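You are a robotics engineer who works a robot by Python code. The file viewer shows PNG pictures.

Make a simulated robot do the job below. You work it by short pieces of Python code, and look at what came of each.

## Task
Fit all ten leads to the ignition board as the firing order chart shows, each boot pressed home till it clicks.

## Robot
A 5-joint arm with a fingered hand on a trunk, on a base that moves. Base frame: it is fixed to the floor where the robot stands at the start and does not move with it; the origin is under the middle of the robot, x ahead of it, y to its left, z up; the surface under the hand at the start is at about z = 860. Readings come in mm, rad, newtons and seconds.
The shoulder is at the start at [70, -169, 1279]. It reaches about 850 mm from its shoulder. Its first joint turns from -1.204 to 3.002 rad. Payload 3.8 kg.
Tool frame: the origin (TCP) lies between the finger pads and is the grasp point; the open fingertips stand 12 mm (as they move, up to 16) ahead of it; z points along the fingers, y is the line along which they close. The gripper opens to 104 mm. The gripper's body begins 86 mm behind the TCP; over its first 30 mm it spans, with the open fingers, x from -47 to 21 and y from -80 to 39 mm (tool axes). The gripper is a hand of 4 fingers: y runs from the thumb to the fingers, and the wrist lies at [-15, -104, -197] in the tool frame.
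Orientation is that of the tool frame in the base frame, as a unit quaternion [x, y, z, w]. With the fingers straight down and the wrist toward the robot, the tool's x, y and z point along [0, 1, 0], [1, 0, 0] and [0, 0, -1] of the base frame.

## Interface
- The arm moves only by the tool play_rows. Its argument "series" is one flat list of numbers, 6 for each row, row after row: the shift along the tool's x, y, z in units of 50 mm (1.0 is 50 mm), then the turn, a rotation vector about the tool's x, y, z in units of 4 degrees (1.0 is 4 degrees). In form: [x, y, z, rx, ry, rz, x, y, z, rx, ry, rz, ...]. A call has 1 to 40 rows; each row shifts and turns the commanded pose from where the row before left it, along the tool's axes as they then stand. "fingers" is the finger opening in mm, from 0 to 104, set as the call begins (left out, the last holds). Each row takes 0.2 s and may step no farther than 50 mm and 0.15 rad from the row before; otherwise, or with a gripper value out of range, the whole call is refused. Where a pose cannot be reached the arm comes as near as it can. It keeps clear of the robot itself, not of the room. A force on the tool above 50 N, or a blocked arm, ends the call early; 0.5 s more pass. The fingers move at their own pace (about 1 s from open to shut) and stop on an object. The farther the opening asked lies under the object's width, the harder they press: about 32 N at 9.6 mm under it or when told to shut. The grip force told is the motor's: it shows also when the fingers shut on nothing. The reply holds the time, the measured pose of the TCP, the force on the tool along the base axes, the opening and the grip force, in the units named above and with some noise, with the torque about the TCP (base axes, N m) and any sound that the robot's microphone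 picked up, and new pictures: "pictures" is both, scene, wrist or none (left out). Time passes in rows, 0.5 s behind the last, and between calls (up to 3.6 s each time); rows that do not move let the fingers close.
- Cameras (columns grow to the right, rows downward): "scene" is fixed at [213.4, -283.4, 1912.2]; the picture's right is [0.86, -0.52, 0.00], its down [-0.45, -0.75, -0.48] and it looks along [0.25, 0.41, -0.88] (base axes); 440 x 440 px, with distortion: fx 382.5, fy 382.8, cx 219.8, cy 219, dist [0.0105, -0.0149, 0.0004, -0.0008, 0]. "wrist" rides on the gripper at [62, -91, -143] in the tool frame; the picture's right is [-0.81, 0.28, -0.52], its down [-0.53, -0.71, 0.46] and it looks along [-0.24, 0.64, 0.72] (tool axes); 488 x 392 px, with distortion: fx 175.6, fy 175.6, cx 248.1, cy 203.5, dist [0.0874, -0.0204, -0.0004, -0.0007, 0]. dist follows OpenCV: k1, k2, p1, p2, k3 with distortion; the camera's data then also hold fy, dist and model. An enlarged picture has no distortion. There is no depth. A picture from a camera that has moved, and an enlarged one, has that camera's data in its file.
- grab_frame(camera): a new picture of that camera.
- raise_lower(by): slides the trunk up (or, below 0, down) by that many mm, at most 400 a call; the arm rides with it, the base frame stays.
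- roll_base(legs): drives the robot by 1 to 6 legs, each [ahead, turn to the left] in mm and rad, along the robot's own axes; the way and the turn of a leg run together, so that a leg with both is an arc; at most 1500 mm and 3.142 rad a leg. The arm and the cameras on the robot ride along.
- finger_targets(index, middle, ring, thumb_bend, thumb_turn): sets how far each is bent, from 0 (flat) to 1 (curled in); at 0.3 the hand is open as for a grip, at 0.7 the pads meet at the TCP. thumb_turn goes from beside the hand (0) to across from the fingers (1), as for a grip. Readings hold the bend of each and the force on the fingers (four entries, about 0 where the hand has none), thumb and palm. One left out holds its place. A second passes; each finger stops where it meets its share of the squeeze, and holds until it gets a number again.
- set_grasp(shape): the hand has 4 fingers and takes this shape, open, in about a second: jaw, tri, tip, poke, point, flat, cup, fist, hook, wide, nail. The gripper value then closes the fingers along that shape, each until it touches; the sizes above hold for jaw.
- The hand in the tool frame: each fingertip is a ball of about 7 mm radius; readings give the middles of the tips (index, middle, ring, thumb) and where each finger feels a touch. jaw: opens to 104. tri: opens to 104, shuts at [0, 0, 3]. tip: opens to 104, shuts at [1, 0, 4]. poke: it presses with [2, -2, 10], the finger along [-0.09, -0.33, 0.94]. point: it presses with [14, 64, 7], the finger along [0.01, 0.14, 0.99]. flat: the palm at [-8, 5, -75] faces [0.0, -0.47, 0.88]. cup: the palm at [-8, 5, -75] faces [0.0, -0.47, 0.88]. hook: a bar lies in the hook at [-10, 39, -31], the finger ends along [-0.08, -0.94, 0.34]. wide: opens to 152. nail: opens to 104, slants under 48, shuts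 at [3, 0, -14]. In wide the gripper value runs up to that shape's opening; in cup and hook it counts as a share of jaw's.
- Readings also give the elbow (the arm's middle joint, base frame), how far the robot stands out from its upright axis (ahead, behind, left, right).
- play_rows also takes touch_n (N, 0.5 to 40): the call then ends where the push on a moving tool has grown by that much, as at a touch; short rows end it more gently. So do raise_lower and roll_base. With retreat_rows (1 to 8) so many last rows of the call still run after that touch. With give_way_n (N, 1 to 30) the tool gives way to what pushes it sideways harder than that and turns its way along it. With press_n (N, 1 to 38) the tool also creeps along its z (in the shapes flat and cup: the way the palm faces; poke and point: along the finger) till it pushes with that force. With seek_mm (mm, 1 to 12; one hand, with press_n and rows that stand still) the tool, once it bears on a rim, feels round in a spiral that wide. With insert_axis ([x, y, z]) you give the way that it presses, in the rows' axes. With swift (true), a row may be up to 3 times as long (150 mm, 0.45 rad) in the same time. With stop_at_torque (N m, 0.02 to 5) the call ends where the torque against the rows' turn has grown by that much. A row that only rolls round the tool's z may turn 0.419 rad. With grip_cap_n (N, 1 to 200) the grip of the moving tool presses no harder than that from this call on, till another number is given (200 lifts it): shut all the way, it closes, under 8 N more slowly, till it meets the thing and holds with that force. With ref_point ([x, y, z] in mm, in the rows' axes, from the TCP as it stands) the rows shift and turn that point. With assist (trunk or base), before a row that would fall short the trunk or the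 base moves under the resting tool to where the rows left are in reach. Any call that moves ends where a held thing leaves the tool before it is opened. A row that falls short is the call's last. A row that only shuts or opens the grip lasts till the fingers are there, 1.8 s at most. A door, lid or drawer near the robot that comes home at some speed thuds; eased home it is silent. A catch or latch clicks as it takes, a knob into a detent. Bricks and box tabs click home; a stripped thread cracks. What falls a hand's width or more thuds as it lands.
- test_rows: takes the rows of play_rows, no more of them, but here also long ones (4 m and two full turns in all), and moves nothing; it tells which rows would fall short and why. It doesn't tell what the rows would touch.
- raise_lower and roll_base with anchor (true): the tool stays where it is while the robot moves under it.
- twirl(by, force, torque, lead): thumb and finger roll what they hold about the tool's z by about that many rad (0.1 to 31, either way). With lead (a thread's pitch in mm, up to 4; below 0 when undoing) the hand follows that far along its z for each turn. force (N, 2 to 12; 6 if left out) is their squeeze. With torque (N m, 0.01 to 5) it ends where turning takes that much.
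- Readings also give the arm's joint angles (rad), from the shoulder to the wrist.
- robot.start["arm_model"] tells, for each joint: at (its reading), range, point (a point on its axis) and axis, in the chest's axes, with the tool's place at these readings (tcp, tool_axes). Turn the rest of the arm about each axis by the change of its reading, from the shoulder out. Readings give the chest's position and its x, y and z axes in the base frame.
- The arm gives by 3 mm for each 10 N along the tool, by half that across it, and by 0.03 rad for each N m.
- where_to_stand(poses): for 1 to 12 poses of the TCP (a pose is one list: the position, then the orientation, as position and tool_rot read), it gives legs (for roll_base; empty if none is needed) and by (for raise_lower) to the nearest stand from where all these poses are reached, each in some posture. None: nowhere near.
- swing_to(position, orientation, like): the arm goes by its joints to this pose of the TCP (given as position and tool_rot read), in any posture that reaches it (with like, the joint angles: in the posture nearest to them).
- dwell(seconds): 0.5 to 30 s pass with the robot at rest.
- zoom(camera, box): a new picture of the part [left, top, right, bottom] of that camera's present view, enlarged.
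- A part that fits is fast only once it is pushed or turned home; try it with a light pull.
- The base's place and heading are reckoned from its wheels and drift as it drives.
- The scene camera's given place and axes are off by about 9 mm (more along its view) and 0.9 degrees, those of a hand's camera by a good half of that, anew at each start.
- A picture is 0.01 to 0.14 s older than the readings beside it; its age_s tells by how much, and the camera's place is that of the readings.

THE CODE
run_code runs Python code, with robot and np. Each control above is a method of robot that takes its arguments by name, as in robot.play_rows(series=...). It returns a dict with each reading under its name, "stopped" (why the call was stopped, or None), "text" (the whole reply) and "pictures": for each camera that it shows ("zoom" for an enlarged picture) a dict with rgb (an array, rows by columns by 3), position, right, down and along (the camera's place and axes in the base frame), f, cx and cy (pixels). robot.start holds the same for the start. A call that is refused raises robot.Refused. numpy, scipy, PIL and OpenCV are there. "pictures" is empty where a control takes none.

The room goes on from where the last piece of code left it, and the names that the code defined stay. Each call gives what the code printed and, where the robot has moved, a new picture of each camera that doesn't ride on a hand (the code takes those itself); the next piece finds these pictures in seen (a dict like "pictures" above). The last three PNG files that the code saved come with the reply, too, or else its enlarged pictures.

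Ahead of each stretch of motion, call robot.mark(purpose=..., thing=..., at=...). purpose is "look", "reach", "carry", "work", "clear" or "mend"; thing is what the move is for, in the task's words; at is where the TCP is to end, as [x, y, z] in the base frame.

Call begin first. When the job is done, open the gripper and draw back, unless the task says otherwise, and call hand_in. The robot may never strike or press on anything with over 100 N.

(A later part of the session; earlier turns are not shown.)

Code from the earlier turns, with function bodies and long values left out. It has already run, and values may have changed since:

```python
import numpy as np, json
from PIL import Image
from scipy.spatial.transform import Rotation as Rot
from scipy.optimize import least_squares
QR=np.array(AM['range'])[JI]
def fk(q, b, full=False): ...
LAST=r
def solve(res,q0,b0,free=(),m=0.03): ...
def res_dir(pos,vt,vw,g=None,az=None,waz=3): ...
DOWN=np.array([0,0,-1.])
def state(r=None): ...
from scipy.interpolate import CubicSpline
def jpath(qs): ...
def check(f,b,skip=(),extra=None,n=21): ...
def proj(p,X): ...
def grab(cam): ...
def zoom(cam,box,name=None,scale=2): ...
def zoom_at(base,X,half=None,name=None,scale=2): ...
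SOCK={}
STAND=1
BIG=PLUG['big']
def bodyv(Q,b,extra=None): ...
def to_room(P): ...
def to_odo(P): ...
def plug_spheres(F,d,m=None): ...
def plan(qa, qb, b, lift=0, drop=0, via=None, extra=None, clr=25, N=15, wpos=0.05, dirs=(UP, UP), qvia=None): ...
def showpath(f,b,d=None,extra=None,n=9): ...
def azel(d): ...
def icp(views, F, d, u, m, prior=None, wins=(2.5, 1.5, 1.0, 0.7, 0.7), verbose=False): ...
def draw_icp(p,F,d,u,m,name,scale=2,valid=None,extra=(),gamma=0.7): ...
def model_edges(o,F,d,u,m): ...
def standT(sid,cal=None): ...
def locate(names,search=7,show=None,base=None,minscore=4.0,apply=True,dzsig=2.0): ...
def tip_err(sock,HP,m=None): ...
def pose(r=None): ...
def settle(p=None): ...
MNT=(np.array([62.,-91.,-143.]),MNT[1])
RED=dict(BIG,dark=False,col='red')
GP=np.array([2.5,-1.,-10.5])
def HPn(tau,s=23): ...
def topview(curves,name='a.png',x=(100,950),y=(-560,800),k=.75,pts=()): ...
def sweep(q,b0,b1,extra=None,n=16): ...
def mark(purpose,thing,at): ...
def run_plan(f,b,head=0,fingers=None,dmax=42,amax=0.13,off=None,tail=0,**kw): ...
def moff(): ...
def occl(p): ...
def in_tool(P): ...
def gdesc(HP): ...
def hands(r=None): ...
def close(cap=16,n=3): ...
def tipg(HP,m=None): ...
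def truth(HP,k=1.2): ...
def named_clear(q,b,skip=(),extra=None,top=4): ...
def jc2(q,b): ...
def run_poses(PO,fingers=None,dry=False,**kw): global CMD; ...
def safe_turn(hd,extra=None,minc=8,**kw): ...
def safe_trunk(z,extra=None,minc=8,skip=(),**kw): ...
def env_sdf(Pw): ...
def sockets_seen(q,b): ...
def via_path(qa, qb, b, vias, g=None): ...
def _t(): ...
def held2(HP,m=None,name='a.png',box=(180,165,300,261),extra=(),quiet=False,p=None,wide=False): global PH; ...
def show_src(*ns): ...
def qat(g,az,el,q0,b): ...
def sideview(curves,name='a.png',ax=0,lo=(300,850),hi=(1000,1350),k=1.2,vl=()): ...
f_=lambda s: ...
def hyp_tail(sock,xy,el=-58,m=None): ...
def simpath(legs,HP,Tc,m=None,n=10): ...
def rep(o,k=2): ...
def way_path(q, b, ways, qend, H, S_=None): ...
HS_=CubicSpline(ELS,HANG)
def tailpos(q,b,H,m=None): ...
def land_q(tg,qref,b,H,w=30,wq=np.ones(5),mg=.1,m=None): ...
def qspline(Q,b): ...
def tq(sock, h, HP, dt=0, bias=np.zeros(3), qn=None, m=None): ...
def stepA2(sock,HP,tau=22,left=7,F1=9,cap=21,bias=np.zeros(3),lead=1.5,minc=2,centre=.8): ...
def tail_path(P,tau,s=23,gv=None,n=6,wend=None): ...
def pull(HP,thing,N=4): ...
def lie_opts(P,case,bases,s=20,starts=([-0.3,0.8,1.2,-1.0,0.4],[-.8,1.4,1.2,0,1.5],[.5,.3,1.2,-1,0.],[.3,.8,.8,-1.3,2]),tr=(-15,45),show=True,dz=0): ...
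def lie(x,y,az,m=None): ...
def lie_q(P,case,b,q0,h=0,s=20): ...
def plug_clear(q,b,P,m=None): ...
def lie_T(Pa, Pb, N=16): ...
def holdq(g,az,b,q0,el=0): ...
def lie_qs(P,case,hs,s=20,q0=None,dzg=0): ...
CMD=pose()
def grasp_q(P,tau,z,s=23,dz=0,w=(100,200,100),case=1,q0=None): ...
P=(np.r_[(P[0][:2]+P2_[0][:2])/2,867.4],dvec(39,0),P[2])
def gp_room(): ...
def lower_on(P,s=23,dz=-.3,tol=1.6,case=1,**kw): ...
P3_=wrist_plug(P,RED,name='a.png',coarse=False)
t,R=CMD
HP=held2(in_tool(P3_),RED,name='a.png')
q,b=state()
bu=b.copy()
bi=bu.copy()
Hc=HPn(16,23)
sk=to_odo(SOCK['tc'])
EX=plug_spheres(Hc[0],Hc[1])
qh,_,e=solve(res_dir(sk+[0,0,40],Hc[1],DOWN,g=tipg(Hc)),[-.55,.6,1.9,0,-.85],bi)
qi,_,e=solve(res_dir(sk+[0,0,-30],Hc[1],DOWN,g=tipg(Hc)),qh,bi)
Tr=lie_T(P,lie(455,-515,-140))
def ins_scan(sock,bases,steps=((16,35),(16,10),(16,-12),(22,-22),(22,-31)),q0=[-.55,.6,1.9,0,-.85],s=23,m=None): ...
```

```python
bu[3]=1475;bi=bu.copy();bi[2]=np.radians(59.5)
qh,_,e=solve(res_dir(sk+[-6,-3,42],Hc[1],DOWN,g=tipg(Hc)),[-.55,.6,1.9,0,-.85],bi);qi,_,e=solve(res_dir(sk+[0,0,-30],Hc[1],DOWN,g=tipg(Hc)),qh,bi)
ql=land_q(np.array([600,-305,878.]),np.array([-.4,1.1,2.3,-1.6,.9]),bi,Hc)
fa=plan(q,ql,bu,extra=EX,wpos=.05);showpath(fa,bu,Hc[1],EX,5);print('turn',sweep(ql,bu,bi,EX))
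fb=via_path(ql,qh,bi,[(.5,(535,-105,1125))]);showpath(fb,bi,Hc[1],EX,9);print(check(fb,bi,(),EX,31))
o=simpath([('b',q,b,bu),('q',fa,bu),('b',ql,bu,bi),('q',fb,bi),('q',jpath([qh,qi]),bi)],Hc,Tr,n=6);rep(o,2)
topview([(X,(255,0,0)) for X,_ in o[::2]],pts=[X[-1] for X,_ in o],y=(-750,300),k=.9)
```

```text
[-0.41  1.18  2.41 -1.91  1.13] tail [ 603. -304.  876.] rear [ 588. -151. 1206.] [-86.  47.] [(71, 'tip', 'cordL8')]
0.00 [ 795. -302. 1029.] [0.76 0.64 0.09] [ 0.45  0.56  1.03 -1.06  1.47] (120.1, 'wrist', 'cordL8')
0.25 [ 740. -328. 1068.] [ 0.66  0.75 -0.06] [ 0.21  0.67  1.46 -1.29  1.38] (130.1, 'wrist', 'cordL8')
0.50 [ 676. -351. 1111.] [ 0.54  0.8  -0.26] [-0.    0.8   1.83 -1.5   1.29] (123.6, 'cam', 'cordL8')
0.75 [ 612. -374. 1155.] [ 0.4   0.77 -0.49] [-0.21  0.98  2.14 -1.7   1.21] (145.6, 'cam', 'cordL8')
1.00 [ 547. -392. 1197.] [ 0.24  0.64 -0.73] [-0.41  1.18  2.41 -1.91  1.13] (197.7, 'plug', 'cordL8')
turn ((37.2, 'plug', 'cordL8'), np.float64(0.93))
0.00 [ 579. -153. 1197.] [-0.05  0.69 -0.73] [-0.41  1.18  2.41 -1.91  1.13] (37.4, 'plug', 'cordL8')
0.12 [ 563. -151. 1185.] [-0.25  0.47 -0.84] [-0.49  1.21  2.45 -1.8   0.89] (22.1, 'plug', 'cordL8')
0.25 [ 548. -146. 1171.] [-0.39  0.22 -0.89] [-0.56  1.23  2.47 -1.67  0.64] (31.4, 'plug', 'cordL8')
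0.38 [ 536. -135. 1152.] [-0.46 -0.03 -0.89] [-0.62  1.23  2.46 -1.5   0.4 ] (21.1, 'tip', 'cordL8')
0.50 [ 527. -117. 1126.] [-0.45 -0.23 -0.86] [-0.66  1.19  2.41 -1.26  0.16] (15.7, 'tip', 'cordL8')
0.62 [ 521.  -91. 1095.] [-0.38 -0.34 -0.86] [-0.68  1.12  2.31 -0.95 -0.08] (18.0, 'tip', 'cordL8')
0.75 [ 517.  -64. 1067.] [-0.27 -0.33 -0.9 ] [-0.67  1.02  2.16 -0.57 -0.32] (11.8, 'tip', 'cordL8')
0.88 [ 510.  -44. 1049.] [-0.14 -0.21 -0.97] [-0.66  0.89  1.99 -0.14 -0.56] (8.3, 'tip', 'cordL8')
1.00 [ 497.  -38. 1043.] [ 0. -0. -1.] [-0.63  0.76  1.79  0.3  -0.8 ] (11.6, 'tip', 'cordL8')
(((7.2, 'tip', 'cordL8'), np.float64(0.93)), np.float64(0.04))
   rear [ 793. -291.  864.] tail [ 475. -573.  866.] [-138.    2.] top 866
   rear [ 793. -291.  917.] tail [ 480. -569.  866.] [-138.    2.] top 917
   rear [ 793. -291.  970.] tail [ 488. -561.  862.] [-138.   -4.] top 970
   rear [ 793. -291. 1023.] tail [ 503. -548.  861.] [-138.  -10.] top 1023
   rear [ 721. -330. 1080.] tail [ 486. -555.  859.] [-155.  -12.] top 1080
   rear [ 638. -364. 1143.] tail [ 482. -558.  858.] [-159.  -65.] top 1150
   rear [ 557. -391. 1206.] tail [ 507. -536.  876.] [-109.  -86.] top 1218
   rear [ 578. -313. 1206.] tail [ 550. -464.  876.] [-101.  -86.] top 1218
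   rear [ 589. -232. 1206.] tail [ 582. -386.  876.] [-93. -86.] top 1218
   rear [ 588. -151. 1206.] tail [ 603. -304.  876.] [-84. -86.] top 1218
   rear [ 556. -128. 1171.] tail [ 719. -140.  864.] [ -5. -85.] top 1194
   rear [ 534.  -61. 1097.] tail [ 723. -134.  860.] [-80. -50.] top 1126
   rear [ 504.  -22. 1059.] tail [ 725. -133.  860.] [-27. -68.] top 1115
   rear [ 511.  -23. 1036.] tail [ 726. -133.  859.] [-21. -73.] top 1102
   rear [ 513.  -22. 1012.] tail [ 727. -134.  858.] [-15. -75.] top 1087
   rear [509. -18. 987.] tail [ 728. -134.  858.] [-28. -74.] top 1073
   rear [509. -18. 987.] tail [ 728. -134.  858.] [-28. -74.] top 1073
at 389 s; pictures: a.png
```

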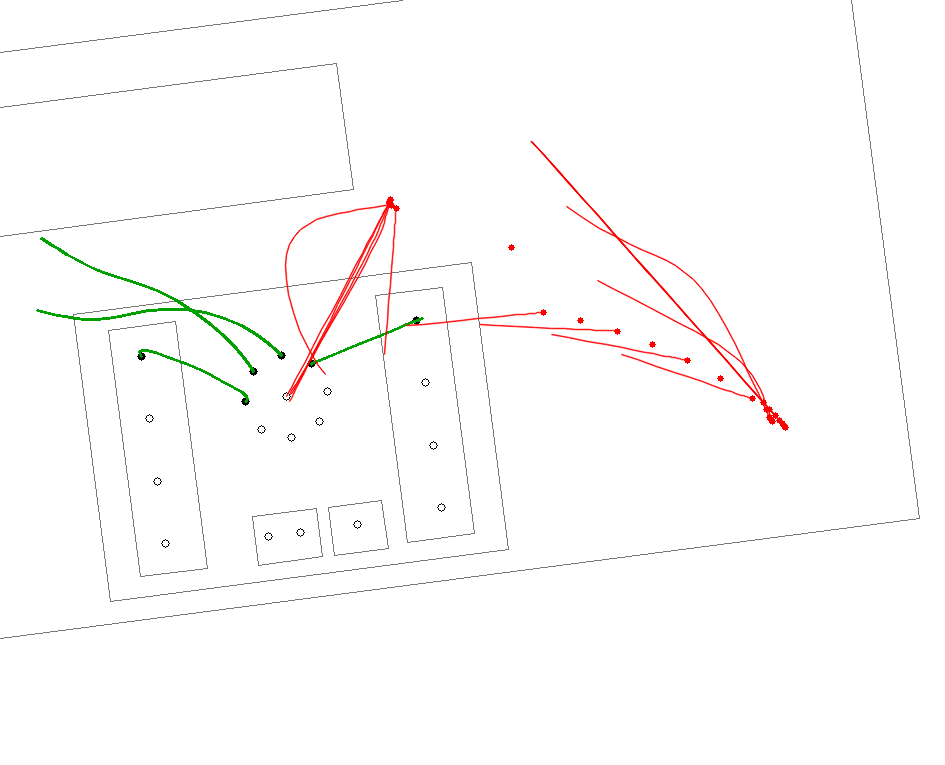

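```python
def tailv(Q,b,H,m=None):
    m=m or BIG;c,rad,t,R=bodyv(Q,b,None);B_,o_=standT(STAND);P=(t+R@(H[0]-m['L']*H[1]))@B_.T+o_;d=-(R@H[1])@B_.T;h=np.linalg.norm(d[:,:2],axis=1)+1e-6
    rd=HS_(np.degrees(np.arctan2(d[:,2],h)));return P+np.c_[d[:,:2]/h[:,None]*rd[:,:1],-rd[:,1]],P,d
def plan_tail(qa,qb,b,H,spot,extra=None,clr=22,N=13,k=.55,z0=860,m=None,init=None,lean=1.,drop=20):
    S_=np.linspace(0,1,N);Q0_=np.array([(init or jpath([qa,qb]))(s) for s in S_]);spot=np.array(spot,float)
    def clearv(Q):
        c,rad,t,R=bodyv(Q,b,extra);return np.min(list(env_sdf(to_room(c.reshape(-1,3))).values()),axis=0).reshape(c.shape[:2])-rad,t,R
    sd0=clearv(np.array([qa,qb]))[0];need=np.minimum(clr,np.minimum(sd0[0][None]+S_[:,None]*150,sd0[1][None]+(1-S_[:,None])*100))
    def f(x):
        Q=np.vstack([qa,x.reshape(-1,5),qb]);sd,t,R=clearv(Q);g=t+R@GP;tp,P,d=tailv(Q,b,H,m);e=spot-P[:,:2];e/=np.linalg.norm(e,axis=1)[:,None]
        side=d[:,0]*e[:,1]-d[:,1]*e[:,0];fw=(d[:,:2]*e).sum(1);press=np.maximum(tp[:,2]-z0+np.minimum(S_*6,1)*25,0)
        r=np.c_[np.diff(Q,2,axis=0)*120,np.diff(Q,axis=0)[1:]*25,np.diff(g,2,axis=0)*.25,np.sqrt((np.maximum(need-sd,0)**2).sum(1)+1e-6)[1:-1],(press*np.minimum(S_*6,1)*.6)[1:-1],(side*lean*60*np.clip((tp[:,2]-z0+120)/100,.25,1))[1:-1],(np.minimum(fw,0)*100)[1:-1]]
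        return r.ravel()
    m_=len(f(Q0_[1:-1].ravel()))//(N-2);sp=np.kron(np.abs(np.subtract.outer(np.arange(N-2),np.arange(N-2)))<=1,np.ones((m_,5)));lo=np.tile(QR[:,0]+.08,N-2);hi=np.tile(QR[:,1]-.08,N-2)
    r=least_squares(f,np.clip(Q0_[1:-1].ravel(),lo+1e-4,hi-1e-4),bounds=(lo,hi),jac_sparsity=sp,max_nfev=80,tr_options=dict(atol=1e-10,btol=1e-10))
    return CubicSpline(S_,np.vstack([qa,r.x.reshape(-1,5),qb]),bc_type='natural')
ql=land_q(np.array([595,-325,868.]),np.array([-.4,1.1,2.3,-1.6,.9]),bi,Hc)
fb=plan_tail(ql,qh,bi,Hc,(595,-325),EX);showpath(fb,bi,Hc[1],EX,9);print(check(fb,bi,(),EX,31))
fa=plan(q,ql,bu,extra=EX,wpos=.05)
o=simpath([('b',q,b,bu),('q',fa,bu),('b',ql,bu,bi),('q',fb,bi),('q',jpath([qh,qi]),bi)],Hc,Tr,n=8);rep(o[16:33],1);rep(o[-1:])
topview([(X,(255,0,0)) for X,_ in o[::2]],pts=[X[-1] for X,_ in o],y=(-750,300),k=.9)
```

```text
[-0.49  1.21  2.41 -1.91  1.17] tail [ 598. -324.  866.] rear [ 581. -169. 1192.] [-85.  49.] [(67, 'tip', 'cordL8')]
0.00 [ 571. -172. 1182.] [-0.06  0.65 -0.76] [-0.49  1.21  2.41 -1.91  1.17] (20.8, 'plug', 'cordL8')
0.12 [ 561. -156. 1127.] [-0.31  0.56 -0.77] [-0.53  1.1   2.33 -1.64  0.95] (5.8, 'plug', 'cordL8')
0.25 [ 575. -121. 1103.] [-0.46  0.46 -0.76] [-0.5   1.05  2.23 -1.36  0.73] (2.4, 'tip', 'cordL8')
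0.38 [ 575.  -95. 1083.] [-0.56  0.26 -0.79] [-0.51  1.01  2.16 -1.09  0.46] (5.0, 'curl', 'cordL8')
0.50 [ 573.  -78. 1067.] [-0.54  0.03 -0.84] [-0.53  0.99  2.09 -0.83  0.17] (4.8, 'thumb', 'cordL8')
0.62 [ 567.  -53. 1054.] [-0.47 -0.06 -0.88] [-0.53  0.93  2.   -0.53 -0.06] (1.1, 'plug', 'cordL8')
0.75 [ 511.  -52. 1026.] [-0.43 -0.09 -0.9 ] [-0.63  0.82  1.96 -0.22 -0.27] (13.5, 'tip', 'cordL8')
0.88 [ 495.  -46. 1028.] [-0.25 -0.08 -0.96] [-0.65  0.77  1.89  0.04 -0.53] (23.5, 'tip', 'cordL8')
1.00 [ 497.  -38. 1043.] [ 0. -0. -1.] [-0.63  0.76  1.79  0.3  -0.8 ] (11.6, 'tip', 'cordL8')
(((-8.4, 'tip', 'cordL8'), np.float64(0.7)), np.float64(0.1))
   rear [ 543. -404. 1192.] tail [ 483. -556.  868.] [-123.  -84.] top 1206
   rear [ 553. -376. 1192.] tail [ 512. -526.  866.] [-105.  -86.] top 1206
   rear [ 562. -348. 1192.] tail [ 529. -500.  866.] [-102.  -86.] top 1206
   rear [ 569. -318. 1192.] tail [ 545. -472.  866.] [-99. -86.] top 1206
   rear [ 575. -289. 1192.] tail [ 559. -444.  866.] [-96. -86.] top 1206
   rear [ 579. -259. 1192.] tail [ 571. -414.  866.] [-93. -86.] top 1206
   rear [ 581. -229. 1192.] tail [ 582. -385.  866.] [-90. -86.] top 1206
   rear [ 582. -199. 1192.] tail [ 591. -354.  866.] [-87. -86.] top 1206
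   rear [ 581. -169. 1192.] tail [ 598. -324.  866.] [-84. -86.] top 1206
   rear [ 575. -152. 1136.] tail [ 600. -326.  859.] [-172.  -73.] top 1159
   rear [ 591. -114. 1113.] tail [ 600. -327.  859.] [-147.  -54.] top 1134
   rear [ 592.  -85. 1093.] tail [ 601. -327.  860.] [-133.  -44.] top 1114
   rear [ 590.  -63. 1078.] tail [ 615. -317.  861.] [-123.  -41.] top 1103
   rear [ 582.  -36. 1066.] tail [ 639. -293.  861.] [-114.  -41.] top 1097
   rear [ 525.  -35. 1039.] tail [ 642. -290.  860.] [-102.  -37.] top 1074
   rear [ 506.  -28. 1042.] tail [ 642. -289.  861.] [-85. -45.] top 1084
   rear [ 504.  -22. 1059.] tail [ 636. -271.  862.] [-62. -54.] top 1106
   rear [ 504.  -22. 1059.] tail [ 636. -271.  862.] [-62. -54.] top 1106
   rear [509. -18. 987.] tail [ 638. -274.  859.] [-63. -58.] top 1062
   rear [509. -18. 987.] tail [ 638. -274.  859.] [-63. -58.] top 1062
at 389 s; pictures: a.png
```

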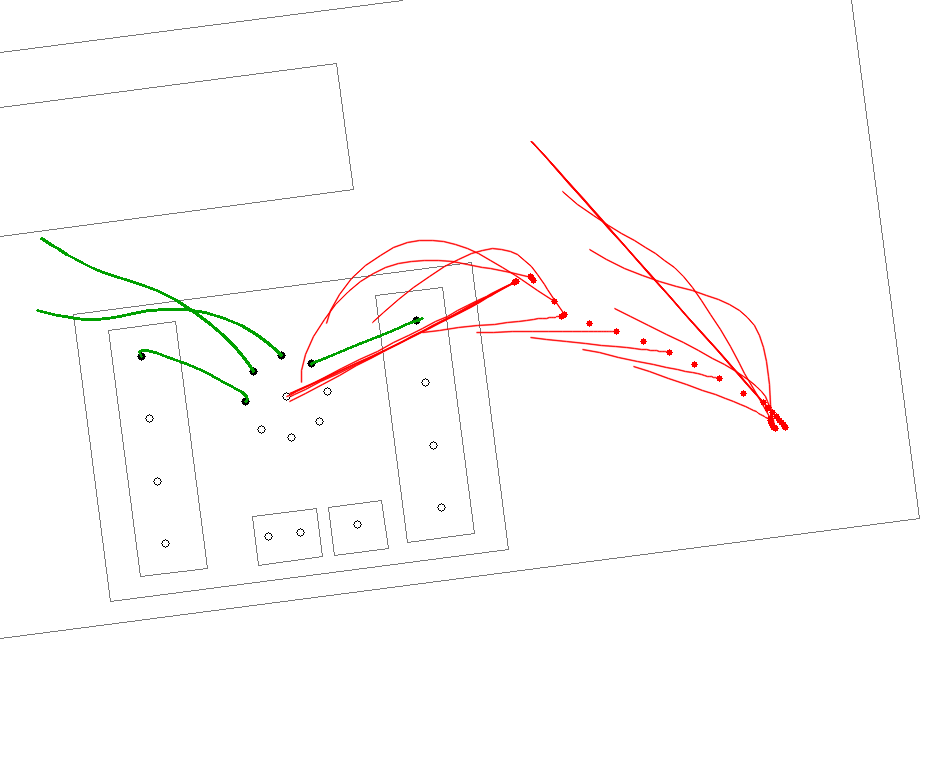

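```python
qh,_,e=solve(res_dir(sk+[-10,-5,36],Hc[1],DOWN,g=tipg(Hc)),[-.55,.6,1.9,0,-.85],bi)
for spot in ((640,-380),(610,-390)):
    ql=land_q(np.array([*spot,864.]),np.array([-.1,1.,2.2,-1.6,.9]),bu,Hc)
    fb=plan_tail(ql,qh,bu,Hc,spot,EX,lean=.3);fa=qspline([q,ql]+[fb(s) for s in (.3,.65,1)],bu);showpath(fa,bu,Hc[1],EX,7);print(check(fa,bu,(),EX,31),sweep(qh,bu,bi,EX,25))
    o=simpath([('b',q,b,bu),('q',fa,bu),('b',qh,bu,bi),('q',jpath([qh,qi]),bi)],Hc,Tr,n=10);rep(o[10:31],2);rep(o[-1:])
topview([(X,(255,0,0)) for X,_ in o[::2]],pts=[X[-1] for X,_ in o],y=(-750,300),k=.9)
```

```text
[-0.01  0.85  2.24 -1.44  0.93] tail [ 640. -381.  864.] rear [ 650. -248. 1226.] [-96.  19.] [(133, 'tip', 'cordL8')]
0.00 [ 795. -302. 1029.] [0.76 0.64 0.09] [ 0.45  0.56  1.03 -1.06  1.47] (120.1, 'wrist', 'cordL8')
0.17 [ 765. -292. 1171.] [0.57 0.82 0.04] [ 0.29  0.71  1.64 -1.34  1.31] (140.5, 'plug', 'chart')
0.33 [ 685. -263. 1235.] [ 0.31  0.94 -0.15] [ 0.11  0.82  2.1  -1.48  1.11] (156.4, 'tip', 'cordL8')
0.50 [ 628. -245. 1204.] [-0.01  0.92 -0.4 ] [-0.08  0.84  2.25 -1.36  0.83] (94.8, 'plug', 'cordL8')
0.67 [ 598. -249. 1108.] [-0.33  0.7  -0.63] [-0.29  0.79  2.13 -0.97  0.44] (28.6, 'plug', 'cordL8')
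0.83 [ 557. -254. 1040.] [-0.46  0.3  -0.83] [-0.5   0.75  1.99 -0.44 -0.09] (27.5, 'finger', 'cordL8')
1.00 [ 516. -253. 1037.] [-0. -0. -1.] [-0.63  0.73  1.79  0.29 -0.82] (69.1, 'plug', 'bankR')
(((21.2, 'finger', 'cordL8'), np.float64(0.77)), np.float64(0.26)) ((16.8, 'tip', 'cordL8'), np.float64(1.0))
   rear [ 793. -291. 1023.] tail [ 503. -548.  861.] [-138.  -10.] top 1023
   rear [ 753. -280. 1187.] tail [ 591. -475.  861.] [-136.  -54.] top 1187
   rear [ 664. -253. 1234.] tail [ 643. -380.  868.] [-97. -87.] top 1235
   rear [ 625. -243. 1154.] tail [ 643. -383.  858.] [127. -72.] top 1166
   rear [ 585. -246. 1059.] tail [ 643. -385.  857.] [-175.  -44.] top 1095
   rear [ 530. -238. 1053.] tail [ 644. -387.  859.] [128. -89.] top 1118
   rear [ 531. -194. 1053.] tail [ 645. -388.  859.] [-60. -78.] top 1114
   rear [ 529. -151. 1053.] tail [ 645. -389.  860.] [-64. -62.] top 1107
   rear [ 523. -108. 1053.] tail [ 638. -373.  862.] [-66. -53.] top 1101
   rear [ 513.  -65. 1053.] tail [ 622. -333.  862.] [-68. -53.] top 1101
   rear [ 500.  -24. 1053.] tail [ 606. -293.  862.] [-68. -53.] top 1101
   rear [ 500.  -24. 1053.] tail [ 606. -293.  862.] [-68. -53.] top 1101
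   rear [509. -18. 987.] tail [ 606. -295.  859.] [-71. -55.] top 1060
   rear [509. -18. 987.] tail [ 606. -295.  859.] [-71. -55.] top 1060
[-0.06  0.86  2.33 -1.54  0.95] tail [ 610. -390.  864.] rear [ 622. -257. 1224.] [-97.  20.] [(135, 'tip', 'cordL8')]
0.00 [ 795. -302. 1029.] [0.76 0.64 0.09] [ 0.45  0.56  1.03 -1.06  1.47] (120.1, 'wrist', 'cordL8')
0.17 [ 758. -300. 1170.] [0.6  0.8  0.02] [ 0.27  0.73  1.67 -1.39  1.33] (148.9, 'plug', 'chart')
0.33 [ 668. -274. 1235.] [ 0.36  0.92 -0.16] [ 0.09  0.84  2.15 -1.58  1.16] (156.2, 'tip', 'cordL8')
0.50 [ 605. -253. 1211.] [ 0.04  0.92 -0.39] [-0.1   0.86  2.33 -1.5   0.89] (95.6, 'plug', 'cordL8')
0.67 [ 580. -246. 1119.] [-0.31  0.74 -0.59] [-0.3   0.78  2.21 -1.09  0.5 ] (33.0, 'plug', 'cordL8')
0.83 [ 548. -246. 1047.] [-0.48  0.35 -0.8 ] [-0.49  0.73  2.04 -0.51 -0.04] (27.7, 'finger', 'cordL8')
1.00 [ 516. -253. 1037.] [-0. -0. -1.] [-0.63  0.73  1.79  0.29 -0.82] (69.1, 'plug', 'bankR')
(((21.2, 'finger', 'cordL8'), np.float64(0.77)), np.float64(0.18)) ((16.8, 'tip', 'cordL8'), np.float64(1.0))
   rear [ 793. -291. 1023.] tail [ 503. -548.  861.] [-138.  -10.] top 1023
   rear [ 743. -289. 1186.] tail [ 579. -483.  861.] [-135.  -55.] top 1186
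   rear [ 644. -264. 1236.] tail [ 615. -390.  869.] [-101.  -87.] top 1236
   rear [ 603. -246. 1163.] tail [ 613. -393.  858.] [132. -76.] top 1174
   rear [ 574. -239. 1066.] tail [ 613. -395.  857.] [-172.  -42.] top 1096
   rear [ 530. -238. 1053.] tail [ 614. -397.  859.] [118. -86.] top 1119
   rear [ 531. -194. 1053.] tail [ 615. -399.  859.] [-68. -79.] top 1115
   rear [ 529. -151. 1053.] tail [ 615. -400.  860.] [-71. -63.] top 1108
   rear [ 523. -108. 1053.] tail [ 610. -383.  862.] [-72. -53.] top 1101
   rear [ 513.  -65. 1053.] tail [ 597. -342.  862.] [-73. -53.] top 1101
   rear [ 500.  -24. 1053.] tail [ 584. -300.  862.] [-73. -53.] top 1101
   rear [ 500.  -24. 1053.] tail [ 584. -300.  862.] [-73. -53.] top 1101
   rear [509. -18. 987.] tail [ 585. -303.  859.] [-75. -55.] top 1060
   rear [509. -18. 987.] tail [ 585. -303.  859.] [-75. -55.] top 1060
at 389 s; pictures: a.png
```

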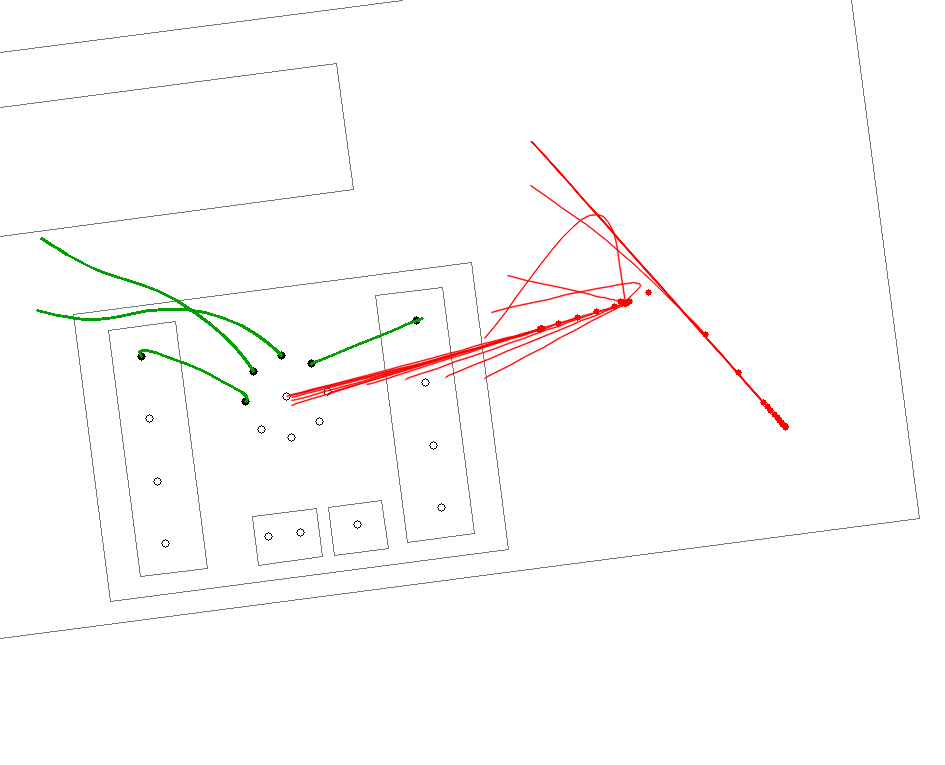

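```python
ql=land_q(np.array([645,-385,864.]),np.array([-.1,1.,2.2,-1.6,.9]),bu,Hc);fb=plan_tail(ql,qh,bu,Hc,(645,-385),EX,lean=.3,clr=30)
mark('carry','red lead to the centre tower',fk(qh,bi)[0]);safe_trunk(1475);settle();CMD=pose();q,b=state()
fa=qspline([q,ql]+[fb(s) for s in (.3,.65,1)],b);print(check(fa,b,(),EX,31))
run_plan(fa,b,dmax=28,amax=.11,off=moff());hands();settle();CMD=pose()
HP=held2(HP,RED,wide=True,name='a.png')
S1=grab('scene');zoom('scene',[280,230,440,390],'b.png',1.6);
```

```text
[-0.01  0.86  2.22 -1.43  0.93] tail [ 644. -385.  864.] rear [ 656. -252. 1226.] [-96.  19.] [(136, 'tip', 'cordL8')]
trunk (16, 'tip', 'table')
t392 pos[ 796.7 -300.8 1013. ] q[ 0.45  0.56  1.04 -1.06  1.47] b(16.3 -200.2 34.85 z1472.9) F[-0.3, 0.2, -0.3] gap8.9 ff15.6  
(((27.5, 'finger', 'cordL8'), np.float64(0.8)), np.float64(0.28))
t399 pos[ 529.7 -248.8 1033.2] q[-0.64  0.72  1.78  0.3  -0.83] b(15.9 -200.1 34.85 z1472.9) F[0.0, 0.7, -0.5] gap8.4 ff16.0  
   rows 32 err [-1.  -0.8 -0.8] [-0.  -0.3 -0.3]
  tips [2.6, 12.3, -14.3] [2.7, -14.4, -14.4] ff [14.8, 0.1, 0.0, 0.1, 14.1, 0.0] touch [[3.2, 5.2, -12.2], [2.2, -9.1, -14.5]] M [-0.01, 0.02, -0.02]
s 24.0 axis-GP [ 0.   0.2 -0.6] mid -1.0 tau 3.2 dy -0.041 roll 12 tilt 12.7 fit 68/74 tip 2 0.09 fc 0.8 tip [56.38 -2.98 -8.09]
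at 399 s; pictures: scene, a.png, b.png
```

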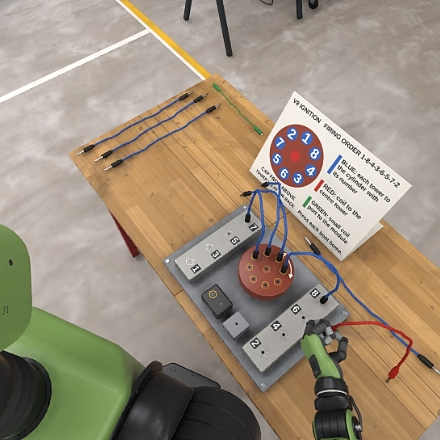

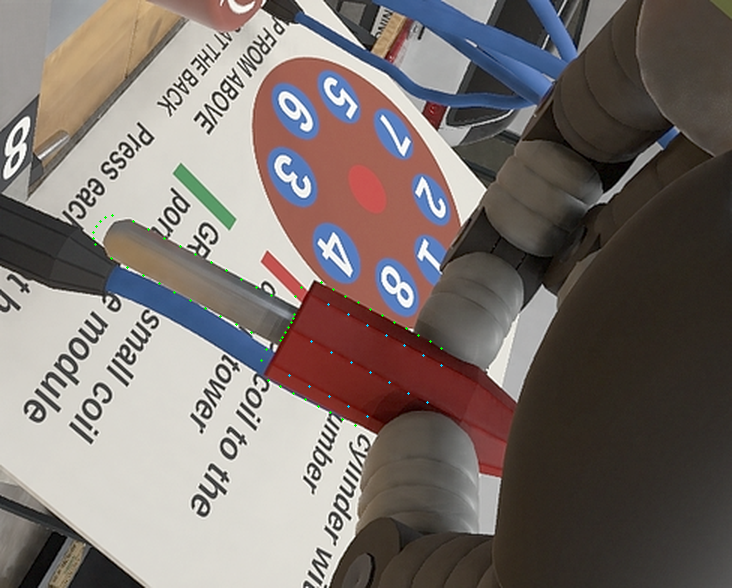

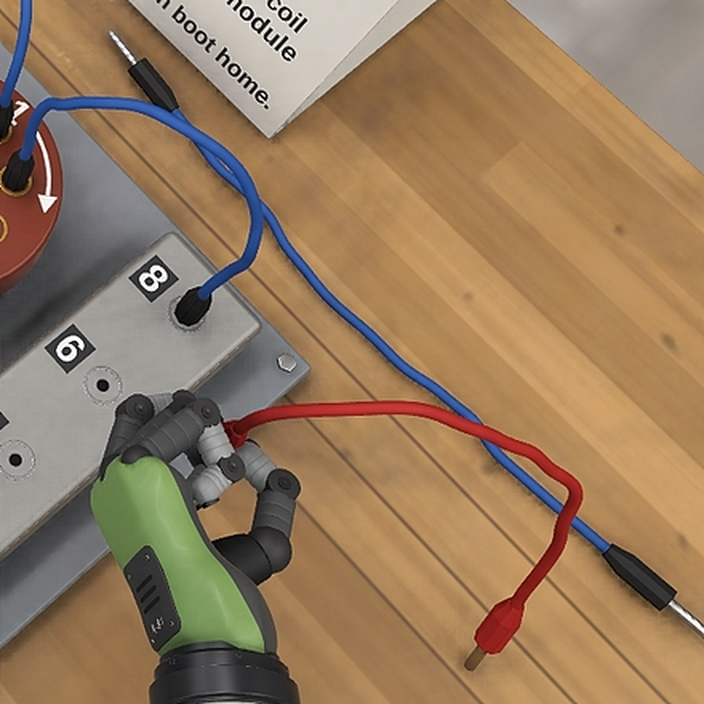

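```python
q,b=state()
ins_scan(SOCK['tc'],[(b[0],b[1],hd,b[3]) for hd in (55,56.5,58,59.5)],steps=((3,30),(3,10),(3,-6),(12,-13),(22,-22),(22,-31)),s=24)
for hd in (57,):
    b_=b.copy();b_[2]=np.radians(hd);qq=q
    for ta,h in ((3,30),(3,10),(3,0),(3,-6),(3,-10),(12,-13),(22,-22),(22,-31)):
        H=HPn(ta,24);qq,_,e=solve(res_dir(sk+[0,0,h],H[1],DOWN,g=tipg(H)),qq,b_);print(ta,h,named_clear(qq,b_,(),None,4))
    EX=plug_spheres(HP[0],HP[1]);print(sweep(q,b,b_,EX,25),to_room(fk(q,b_)[0]+fk(q,b_)[1]@tipg(HP))-SOCK['tc'])
```

```text
xy [  16. -200.] hd 55 z 1473 [-0.44  0.37  1.69  0.02 -0.98] zaz [30, 28, 26, 24, 19, 19] [13, 11, 1, 5, 2, 2] ('cam', 'bankR') sv69
xy [  16. -200.] hd 56 z 1473 [-0.46  0.41  1.68  0.06 -0.94] zaz [34, 31, 29, 27, 22, 22] [11, 13, 1, 7, 4, 3] ('cam', 'bankR') sv69
xy [  16. -200.] hd 58 z 1473 [-0.49  0.46  1.67  0.1  -0.91] zaz [38, 35, 32, 30, 25, 24] [8, 10, 1, 8, 5, 5] ('cam', 'bankR') sv68
xy [  16. -200.] hd 60 z 1473 [-0.51  0.5   1.66  0.14 -0.88] zaz [41, 38, 36, 33, 28, 27] [6, 8, 1, 7, 7, 7] ('cam', 'bankR') sv67
3 30 [(10, 'tip', 'cordL8'), (16, 'tip', 'cordL7'), (36, 'tip', 'boott8'), (37, 'cam', 'bankR')]
3 10 [(12, 'tip', 'cordL8'), (14, 'tip', 'cordL7'), (17, 'cam', 'bankR'), (19, 'tip', 'boott7')]
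3 0 [(7, 'cam', 'bankR'), (12, 'tip', 'boott7'), (13, 'tip', 'boott8'), (13, 'tip', 'cordL7')]
3 -6 [(1, 'cam', 'bankR'), (9, 'tip', 'boott7'), (10, 'tip', 'boott8'), (13, 'tip', 'cordL7')]
3 -10 [(-3, 'cam', 'bankR'), (8, 'tip', 'boott7'), (10, 'thenar', 'cap'), (10, 'tip', 'boott8')]
12 -13 [(7, 'tip', 'boott7'), (11, 'tip', 'boott8'), (11, 'tip', 'cordL7'), (15, 'tip', 'cordL8')]
22 -22 [(4, 'tip', 'boott7'), (10, 'tip', 'cordL7'), (14, 'tip', 'boott8'), (16, 'thenar', 'cap')]
22 -31 [(4, 'tip', 'boott7'), (7, 'thenar', 'cap'), (14, 'tip', 'boott8'), (15, 'tip', 'cordL7')]
((22.2, 'tip', 'cordL8'), np.float64(1.0)) [-10.53 -35.96  33.59]
at 399 s; pictures: none, as the robot has not moved
```

```python
safe_turn(58.8,EX);hands();settle();CMD=pose()
nm=sockets_seen(*state());print(nm);locate([n for n in nm if n[0]=='t'],search=9,show='b.png')
HP=held2(HP,RED,wide=True,name='a.png');sock=SOCK['tc'];print(tip_err(sock,truth(HP)))
```

```text
turn (34, 'plug', 'boott8') (18.6, 'tip', 'cordL8')
t401 pos[ 504.6  -37.1 1034.5] q[-0.64  0.72  1.78  0.3  -0.83] b(16.0 -200.6 58.90 z1472.9) F[0.1, 0.4, -0.4] gap8.4 ff16.3  
  tips [2.6, 12.3, -14.3] [2.7, -14.4, -14.4] ff [14.5, 0.0, 0.0, 0.0, 14.0, 0.0] touch [[2.4, 6.1, -12.5], [2.3, -9.1, -14.5]] M [0.02, -0.02, -0.01]
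['t4', 't3', 't6', 'tc', 'coil', 'gc']
locate: shift [-1.29  1.12 -0.21] turn 0.14 {'t4': 0.02, 't3': 0.03, 't6': 0.02, 'tc': 0.03}
s 23.2 axis-GP [ 0.3 -0.2 -1.2] mid -1.0 tau 12.1 dy 0.059 roll 11 tilt 4.9 fit 60/67 tip 7 0.12 fc 1.0 tip [54.71  1.91 -0.52]
[-13.44 -10.97  34.13]
at 401 s; pictures: scene, b.png, a.png
```

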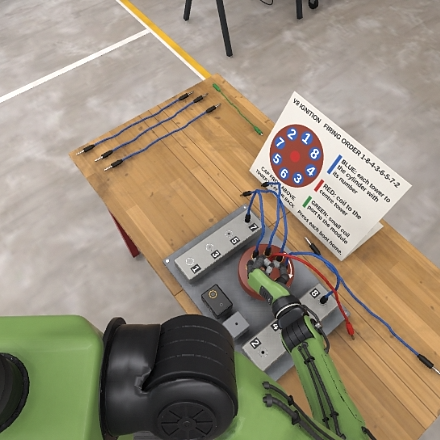

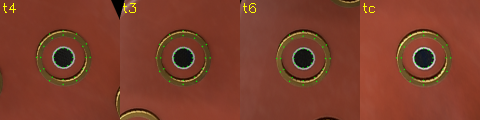

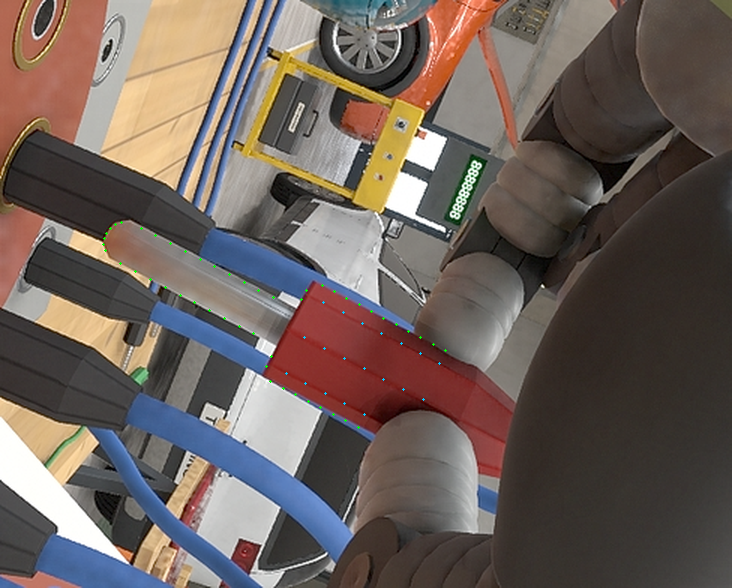

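```python
def held3(HP,m=None,box=None,name='a.png',tl=(-8,-4,0,4,8),show=True,p=None):
    m=m or BIG;t,R=settle();B,o=standT(STAND);t=B@t+o;R=B@R;Ft,dt,ut=HP
    if p is None: p=zoom_at(grab('wrist'),R@(Ft+dt*(m['pin']-16)*.5)+t,41) if box is None else zoom('wrist',box)
    ft=np.array(LAST['fingertips']);ym=(ft[0,1]+ft[3,1])/2;vv=occl(p);out=[]
    def pr(F,d,u):
        Fl,dl=R.T@(F-t),R.T@d;c=Fl-dl*((Fl-GP)@dl);return np.r_[(c[1]-ym-0.4)/.6,(c[2]-GP[2]+.8)/2,dl[1]/.15]
    s0=(Ft-GP)@dt;c0=Ft-dt*s0;v=Ft-MNT[0];ax=np.cross(dt,v);ax/=np.linalg.norm(ax)
    for a in tl:
        Rr=Rot.from_rotvec(ax*np.radians(a));d0=Rr.apply(dt);F,d,u,inf=icp([(p,vv)],R@(c0+d0*s0)+t,R@d0,R@Rr.apply(ut),m,pr,(1.1,.8,.6,.5,.5))
        H=R.T@(F-t),R.T@d,R.T@u;K=inf['D'][0][1][3];ok=(np.abs(inf['raw'][0])<.2)&(inf['D'][0][4]>.2);sc_=ok.sum()-.7*(len(ok)-ok.sum())-80*inf['rms']
        out.append((sc_,H,(F,d,u)))
        if show: print(a,gdesc(H),'tip',H[0]+m['pin']*H[1],'kinds',[(int(ok[K==k].sum()),int((K==k).sum())) for k in range(5)],'rms %.3f sc %.1f'%(inf['rms'],sc_))
    best=max(out,key=lambda x:x[0]);good=[x for x in out if x[0]>best[0]-5];F=np.mean([x[1][0] for x in good],0);d=np.mean([x[1][1] for x in good],0);d/=np.linalg.norm(d)
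    if name: draw_icp(p,*best[2],m,name,1.8,valid=vv)
    H=(F,d,best[1][2]);print('held',gdesc(H),'tip',F+m['pin']*d,'n',len(good));return H
H3=held3(HP,RED)
```

```text
-8 s 23.2 axis-GP [ 0.3 -0.5 -1.5] mid -1.0 tau 12.1 dy 0.062 tip [54.77  1.84 -0.89] kinds [(18, 20), (13, 26), (0, 10), (7, 7), (4, 4)] rms 0.120 sc 25.3
-4 s 22.3 axis-GP [0.1 1.2 1. ] mid -1.0 tau -0.2 dy -0.081 tip [54.74 -3.97 -9.68] kinds [(18, 20), (15, 26), (0, 10), (7, 7), (2, 4)] rms 0.080 sc 20.2
0 s 23.2 axis-GP [ 0.3 -0.5 -1.5] mid -1.0 tau 12.1 dy 0.062 tip [54.77  1.84 -0.89] kinds [(18, 20), (13, 26), (0, 10), (7, 7), (4, 4)] rms 0.121 sc 25.3
4 s 23.2 axis-GP [ 0.3 -0.5 -1.5] mid -1.0 tau 12.1 dy 0.062 tip [54.77  1.84 -0.89] kinds [(18, 20), (13, 26), (0, 10), (7, 7), (4, 4)] rms 0.121 sc 25.3
8 s 23.2 axis-GP [ 0.4 -0.5 -1.5] mid -1.0 tau 12.1 dy 0.063 tip [54.77  1.84 -0.9 ] kinds [(18, 20), (13, 26), (0, 10), (7, 7), (4, 4)] rms 0.120 sc 27.0
held s 23.2 axis-GP [ 0.3 -0.5 -1.5] mid -1.0 tau 12.1 dy 0.063 tip [54.77  1.84 -0.89] n 4
at 401 s; pictures: a.png
```

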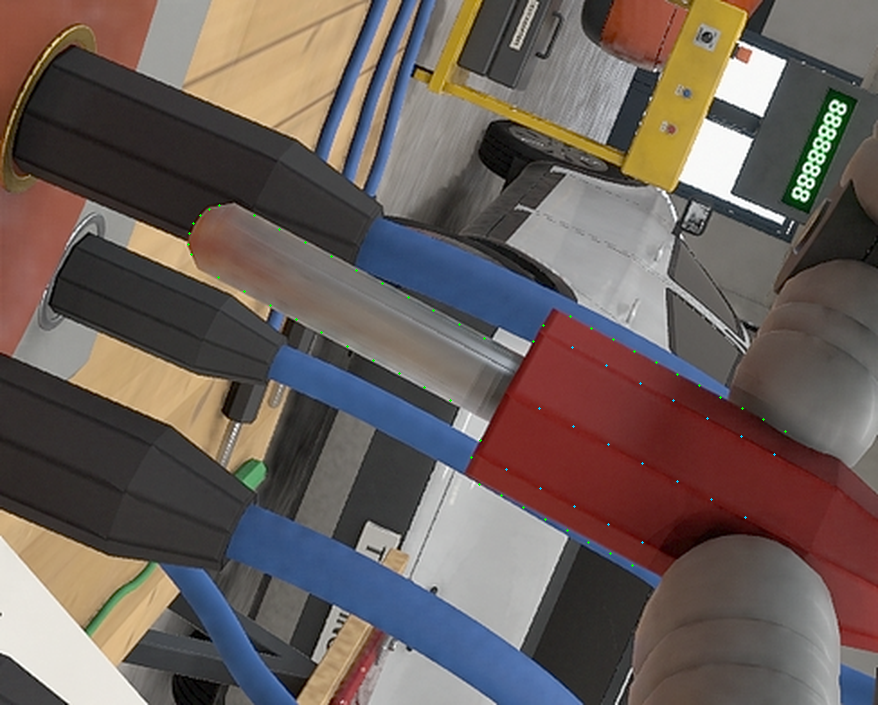

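```python
t,R=settle();Fw=to_room(t+R@H3[0]);p=zoom_at(grab('wrist'),Fw,41);u,v=proj(p,Fw)[0]
im=p['rgb'][int(v)-60:int(v)+60,int(u)-50:int(u)+50];Image.fromarray((255*(im/255.)**.7).astype(np.uint8)).resize((700,840),Image.BICUBIC).save('a.png')
c_=MNT[0]-H3[0];print('face opens by %.1f deg'%np.degrees(np.arcsin(c_@H3[1]/np.linalg.norm(c_))))
show_src('model_edges','_me','icp')
```

```text
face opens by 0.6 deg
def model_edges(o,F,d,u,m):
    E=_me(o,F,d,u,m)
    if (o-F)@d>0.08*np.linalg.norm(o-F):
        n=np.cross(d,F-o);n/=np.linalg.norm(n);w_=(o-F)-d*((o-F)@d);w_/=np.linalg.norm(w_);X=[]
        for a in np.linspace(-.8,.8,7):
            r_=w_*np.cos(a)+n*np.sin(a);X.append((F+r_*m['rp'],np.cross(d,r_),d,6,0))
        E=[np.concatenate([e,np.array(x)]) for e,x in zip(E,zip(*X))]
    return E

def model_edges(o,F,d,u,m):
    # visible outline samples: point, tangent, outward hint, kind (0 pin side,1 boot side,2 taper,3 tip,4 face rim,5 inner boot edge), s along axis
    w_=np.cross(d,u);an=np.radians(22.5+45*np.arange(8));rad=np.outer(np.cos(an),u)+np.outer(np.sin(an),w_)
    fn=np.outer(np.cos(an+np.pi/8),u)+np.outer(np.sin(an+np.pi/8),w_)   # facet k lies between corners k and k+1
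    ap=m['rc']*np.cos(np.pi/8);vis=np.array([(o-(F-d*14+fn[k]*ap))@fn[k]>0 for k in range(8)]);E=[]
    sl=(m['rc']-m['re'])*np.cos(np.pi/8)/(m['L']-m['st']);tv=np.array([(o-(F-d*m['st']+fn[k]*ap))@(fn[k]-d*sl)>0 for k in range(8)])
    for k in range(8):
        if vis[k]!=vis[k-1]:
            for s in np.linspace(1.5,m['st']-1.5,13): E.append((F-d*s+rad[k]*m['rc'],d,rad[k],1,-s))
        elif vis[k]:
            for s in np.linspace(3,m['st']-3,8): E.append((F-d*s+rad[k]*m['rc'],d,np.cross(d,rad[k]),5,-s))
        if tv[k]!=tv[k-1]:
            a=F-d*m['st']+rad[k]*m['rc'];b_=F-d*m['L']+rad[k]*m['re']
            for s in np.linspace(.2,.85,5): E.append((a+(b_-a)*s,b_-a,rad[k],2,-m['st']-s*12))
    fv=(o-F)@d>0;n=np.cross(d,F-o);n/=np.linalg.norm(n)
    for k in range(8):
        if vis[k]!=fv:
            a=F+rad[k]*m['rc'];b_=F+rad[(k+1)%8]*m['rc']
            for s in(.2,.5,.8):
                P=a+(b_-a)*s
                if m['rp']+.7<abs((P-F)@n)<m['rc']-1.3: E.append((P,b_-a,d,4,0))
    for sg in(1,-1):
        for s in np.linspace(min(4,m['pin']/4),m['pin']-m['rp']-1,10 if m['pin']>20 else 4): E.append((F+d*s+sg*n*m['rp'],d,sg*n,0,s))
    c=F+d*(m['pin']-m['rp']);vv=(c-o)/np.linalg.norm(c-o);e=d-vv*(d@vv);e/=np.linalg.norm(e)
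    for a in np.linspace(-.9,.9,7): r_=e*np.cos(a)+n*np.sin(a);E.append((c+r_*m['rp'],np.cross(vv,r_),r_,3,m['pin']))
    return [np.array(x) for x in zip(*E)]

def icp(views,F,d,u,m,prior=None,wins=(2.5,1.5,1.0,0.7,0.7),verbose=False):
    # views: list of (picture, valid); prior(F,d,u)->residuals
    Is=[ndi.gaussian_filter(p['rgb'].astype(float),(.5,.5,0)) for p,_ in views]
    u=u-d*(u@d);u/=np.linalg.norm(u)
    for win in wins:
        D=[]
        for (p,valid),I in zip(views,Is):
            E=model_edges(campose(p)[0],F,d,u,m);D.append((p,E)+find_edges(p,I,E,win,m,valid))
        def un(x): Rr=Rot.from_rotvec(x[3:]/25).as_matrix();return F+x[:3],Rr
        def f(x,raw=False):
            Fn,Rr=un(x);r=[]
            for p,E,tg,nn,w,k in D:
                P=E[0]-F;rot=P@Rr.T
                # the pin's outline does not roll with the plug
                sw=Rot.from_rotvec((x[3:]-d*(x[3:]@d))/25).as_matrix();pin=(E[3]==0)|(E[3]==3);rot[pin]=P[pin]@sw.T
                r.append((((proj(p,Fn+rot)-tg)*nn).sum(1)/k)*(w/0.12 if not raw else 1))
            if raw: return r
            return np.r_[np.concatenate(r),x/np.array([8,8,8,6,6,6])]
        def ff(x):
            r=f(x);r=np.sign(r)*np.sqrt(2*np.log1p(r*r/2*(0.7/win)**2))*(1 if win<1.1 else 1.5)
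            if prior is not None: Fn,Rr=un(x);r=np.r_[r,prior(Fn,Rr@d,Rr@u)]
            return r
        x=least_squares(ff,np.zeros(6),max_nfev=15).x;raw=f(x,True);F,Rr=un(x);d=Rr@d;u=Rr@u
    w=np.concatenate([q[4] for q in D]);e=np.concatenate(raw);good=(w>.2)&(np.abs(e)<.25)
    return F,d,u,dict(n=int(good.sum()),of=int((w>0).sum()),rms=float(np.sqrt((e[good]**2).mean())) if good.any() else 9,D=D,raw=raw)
at 401 s; pictures: a.png
```

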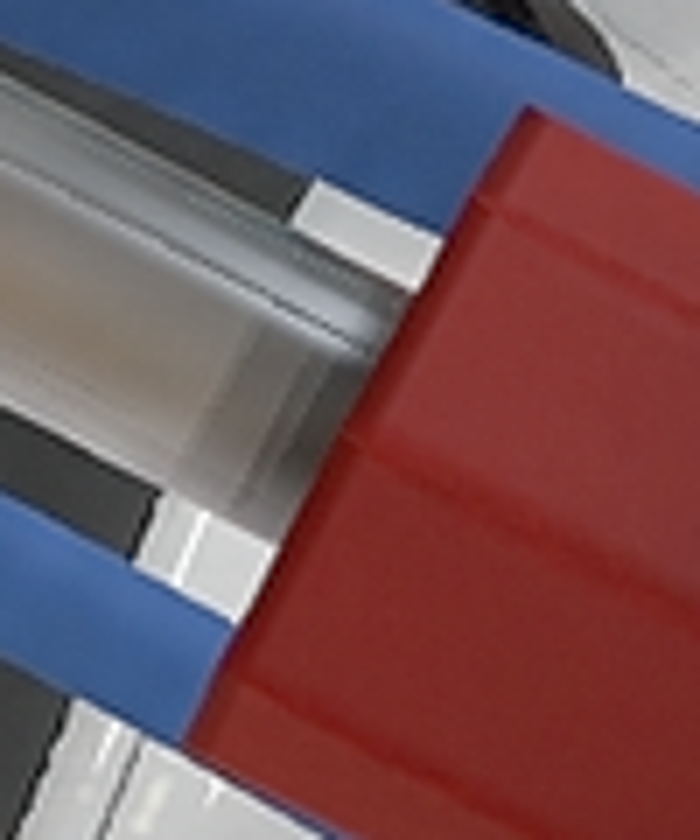

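```python
_me_b=model_edges
def model_edges(o,F,d,u,m):
    E=_me_b(o,F,d,u,m)
    if (o-F)@d<=0.03*np.linalg.norm(o-F):
        w_=np.cross(d,u);an=np.radians(22.5+45*np.arange(8));rad=np.outer(np.cos(an),u)+np.outer(np.sin(an),w_);fn=np.outer(np.cos(an+np.pi/8),u)+np.outer(np.sin(an+np.pi/8),w_);n=np.cross(d,F-o);n/=np.linalg.norm(n);X=[]
        keep=E[3]!=4;E=[e[keep] for e in E]
        for k in range(8):
            if (o-F)@fn[k]>m['rc']:
                a=F+rad[k]*m['rc'];b_=F+rad[(k+1)%8]*m['rc']
                for s in(.1,.26,.42,.58,.74,.9):
                    P=a+(b_-a)*s
                    if abs((P-F)@n)<m['rc']-.9: X.append((P,b_-a,d,4,0))
        E=[np.concatenate([e,np.array(x)]) for e,x in zip(E,zip(*X))]
    return E
H3=held3(H3,RED);c_=MNT[0]-H3[0];print('face opens by %.1f deg'%np.degrees(np.arcsin(c_@H3[1]/np.linalg.norm(c_))))
S1=grab('scene');t,R=pose();zoom_at(S1,to_room(t+R@H3[0]),12,'b.png',1.6);
```

```text
-8 s 23.2 axis-GP [ 0.3 -0.3 -1.3] mid -1.0 tau 12.0 dy 0.059 tip [54.77  1.84 -0.79] kinds [(18, 20), (16, 26), (0, 10), (7, 7), (20, 20)] rms 0.115 sc 43.4
-4 s 22.3 axis-GP [0.1 1.2 1. ] mid -1.0 tau 0.1 dy -0.077 tip [54.75 -3.79 -9.4 ] kinds [(18, 20), (15, 26), (0, 10), (7, 7), (2, 4)] rms 0.078 sc 20.3
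0 s 23.2 axis-GP [ 0.3 -0.3 -1.3] mid -1.0 tau 12.0 dy 0.059 tip [54.77  1.84 -0.79] kinds [(18, 20), (16, 26), (0, 10), (7, 7), (20, 20)] rms 0.115 sc 43.4
4 s 23.2 axis-GP [ 0.3 -0.3 -1.3] mid -1.0 tau 12.0 dy 0.059 tip [54.77  1.84 -0.79] kinds [(18, 20), (16, 26), (0, 10), (7, 7), (20, 20)] rms 0.115 sc 43.4
8 s 23.2 axis-GP [ 0.3 -0.3 -1.3] mid -1.0 tau 12.0 dy 0.060 tip [54.77  1.84 -0.79] kinds [(18, 20), (15, 26), (0, 10), (7, 7), (20, 20)] rms 0.097 sc 44.8
held s 23.2 axis-GP [ 0.3 -0.3 -1.3] mid -1.0 tau 12.0 dy 0.060 tip [54.77  1.84 -0.79] n 4
face opens by 0.7 deg
at 401 s; pictures: a.png, b.png
```

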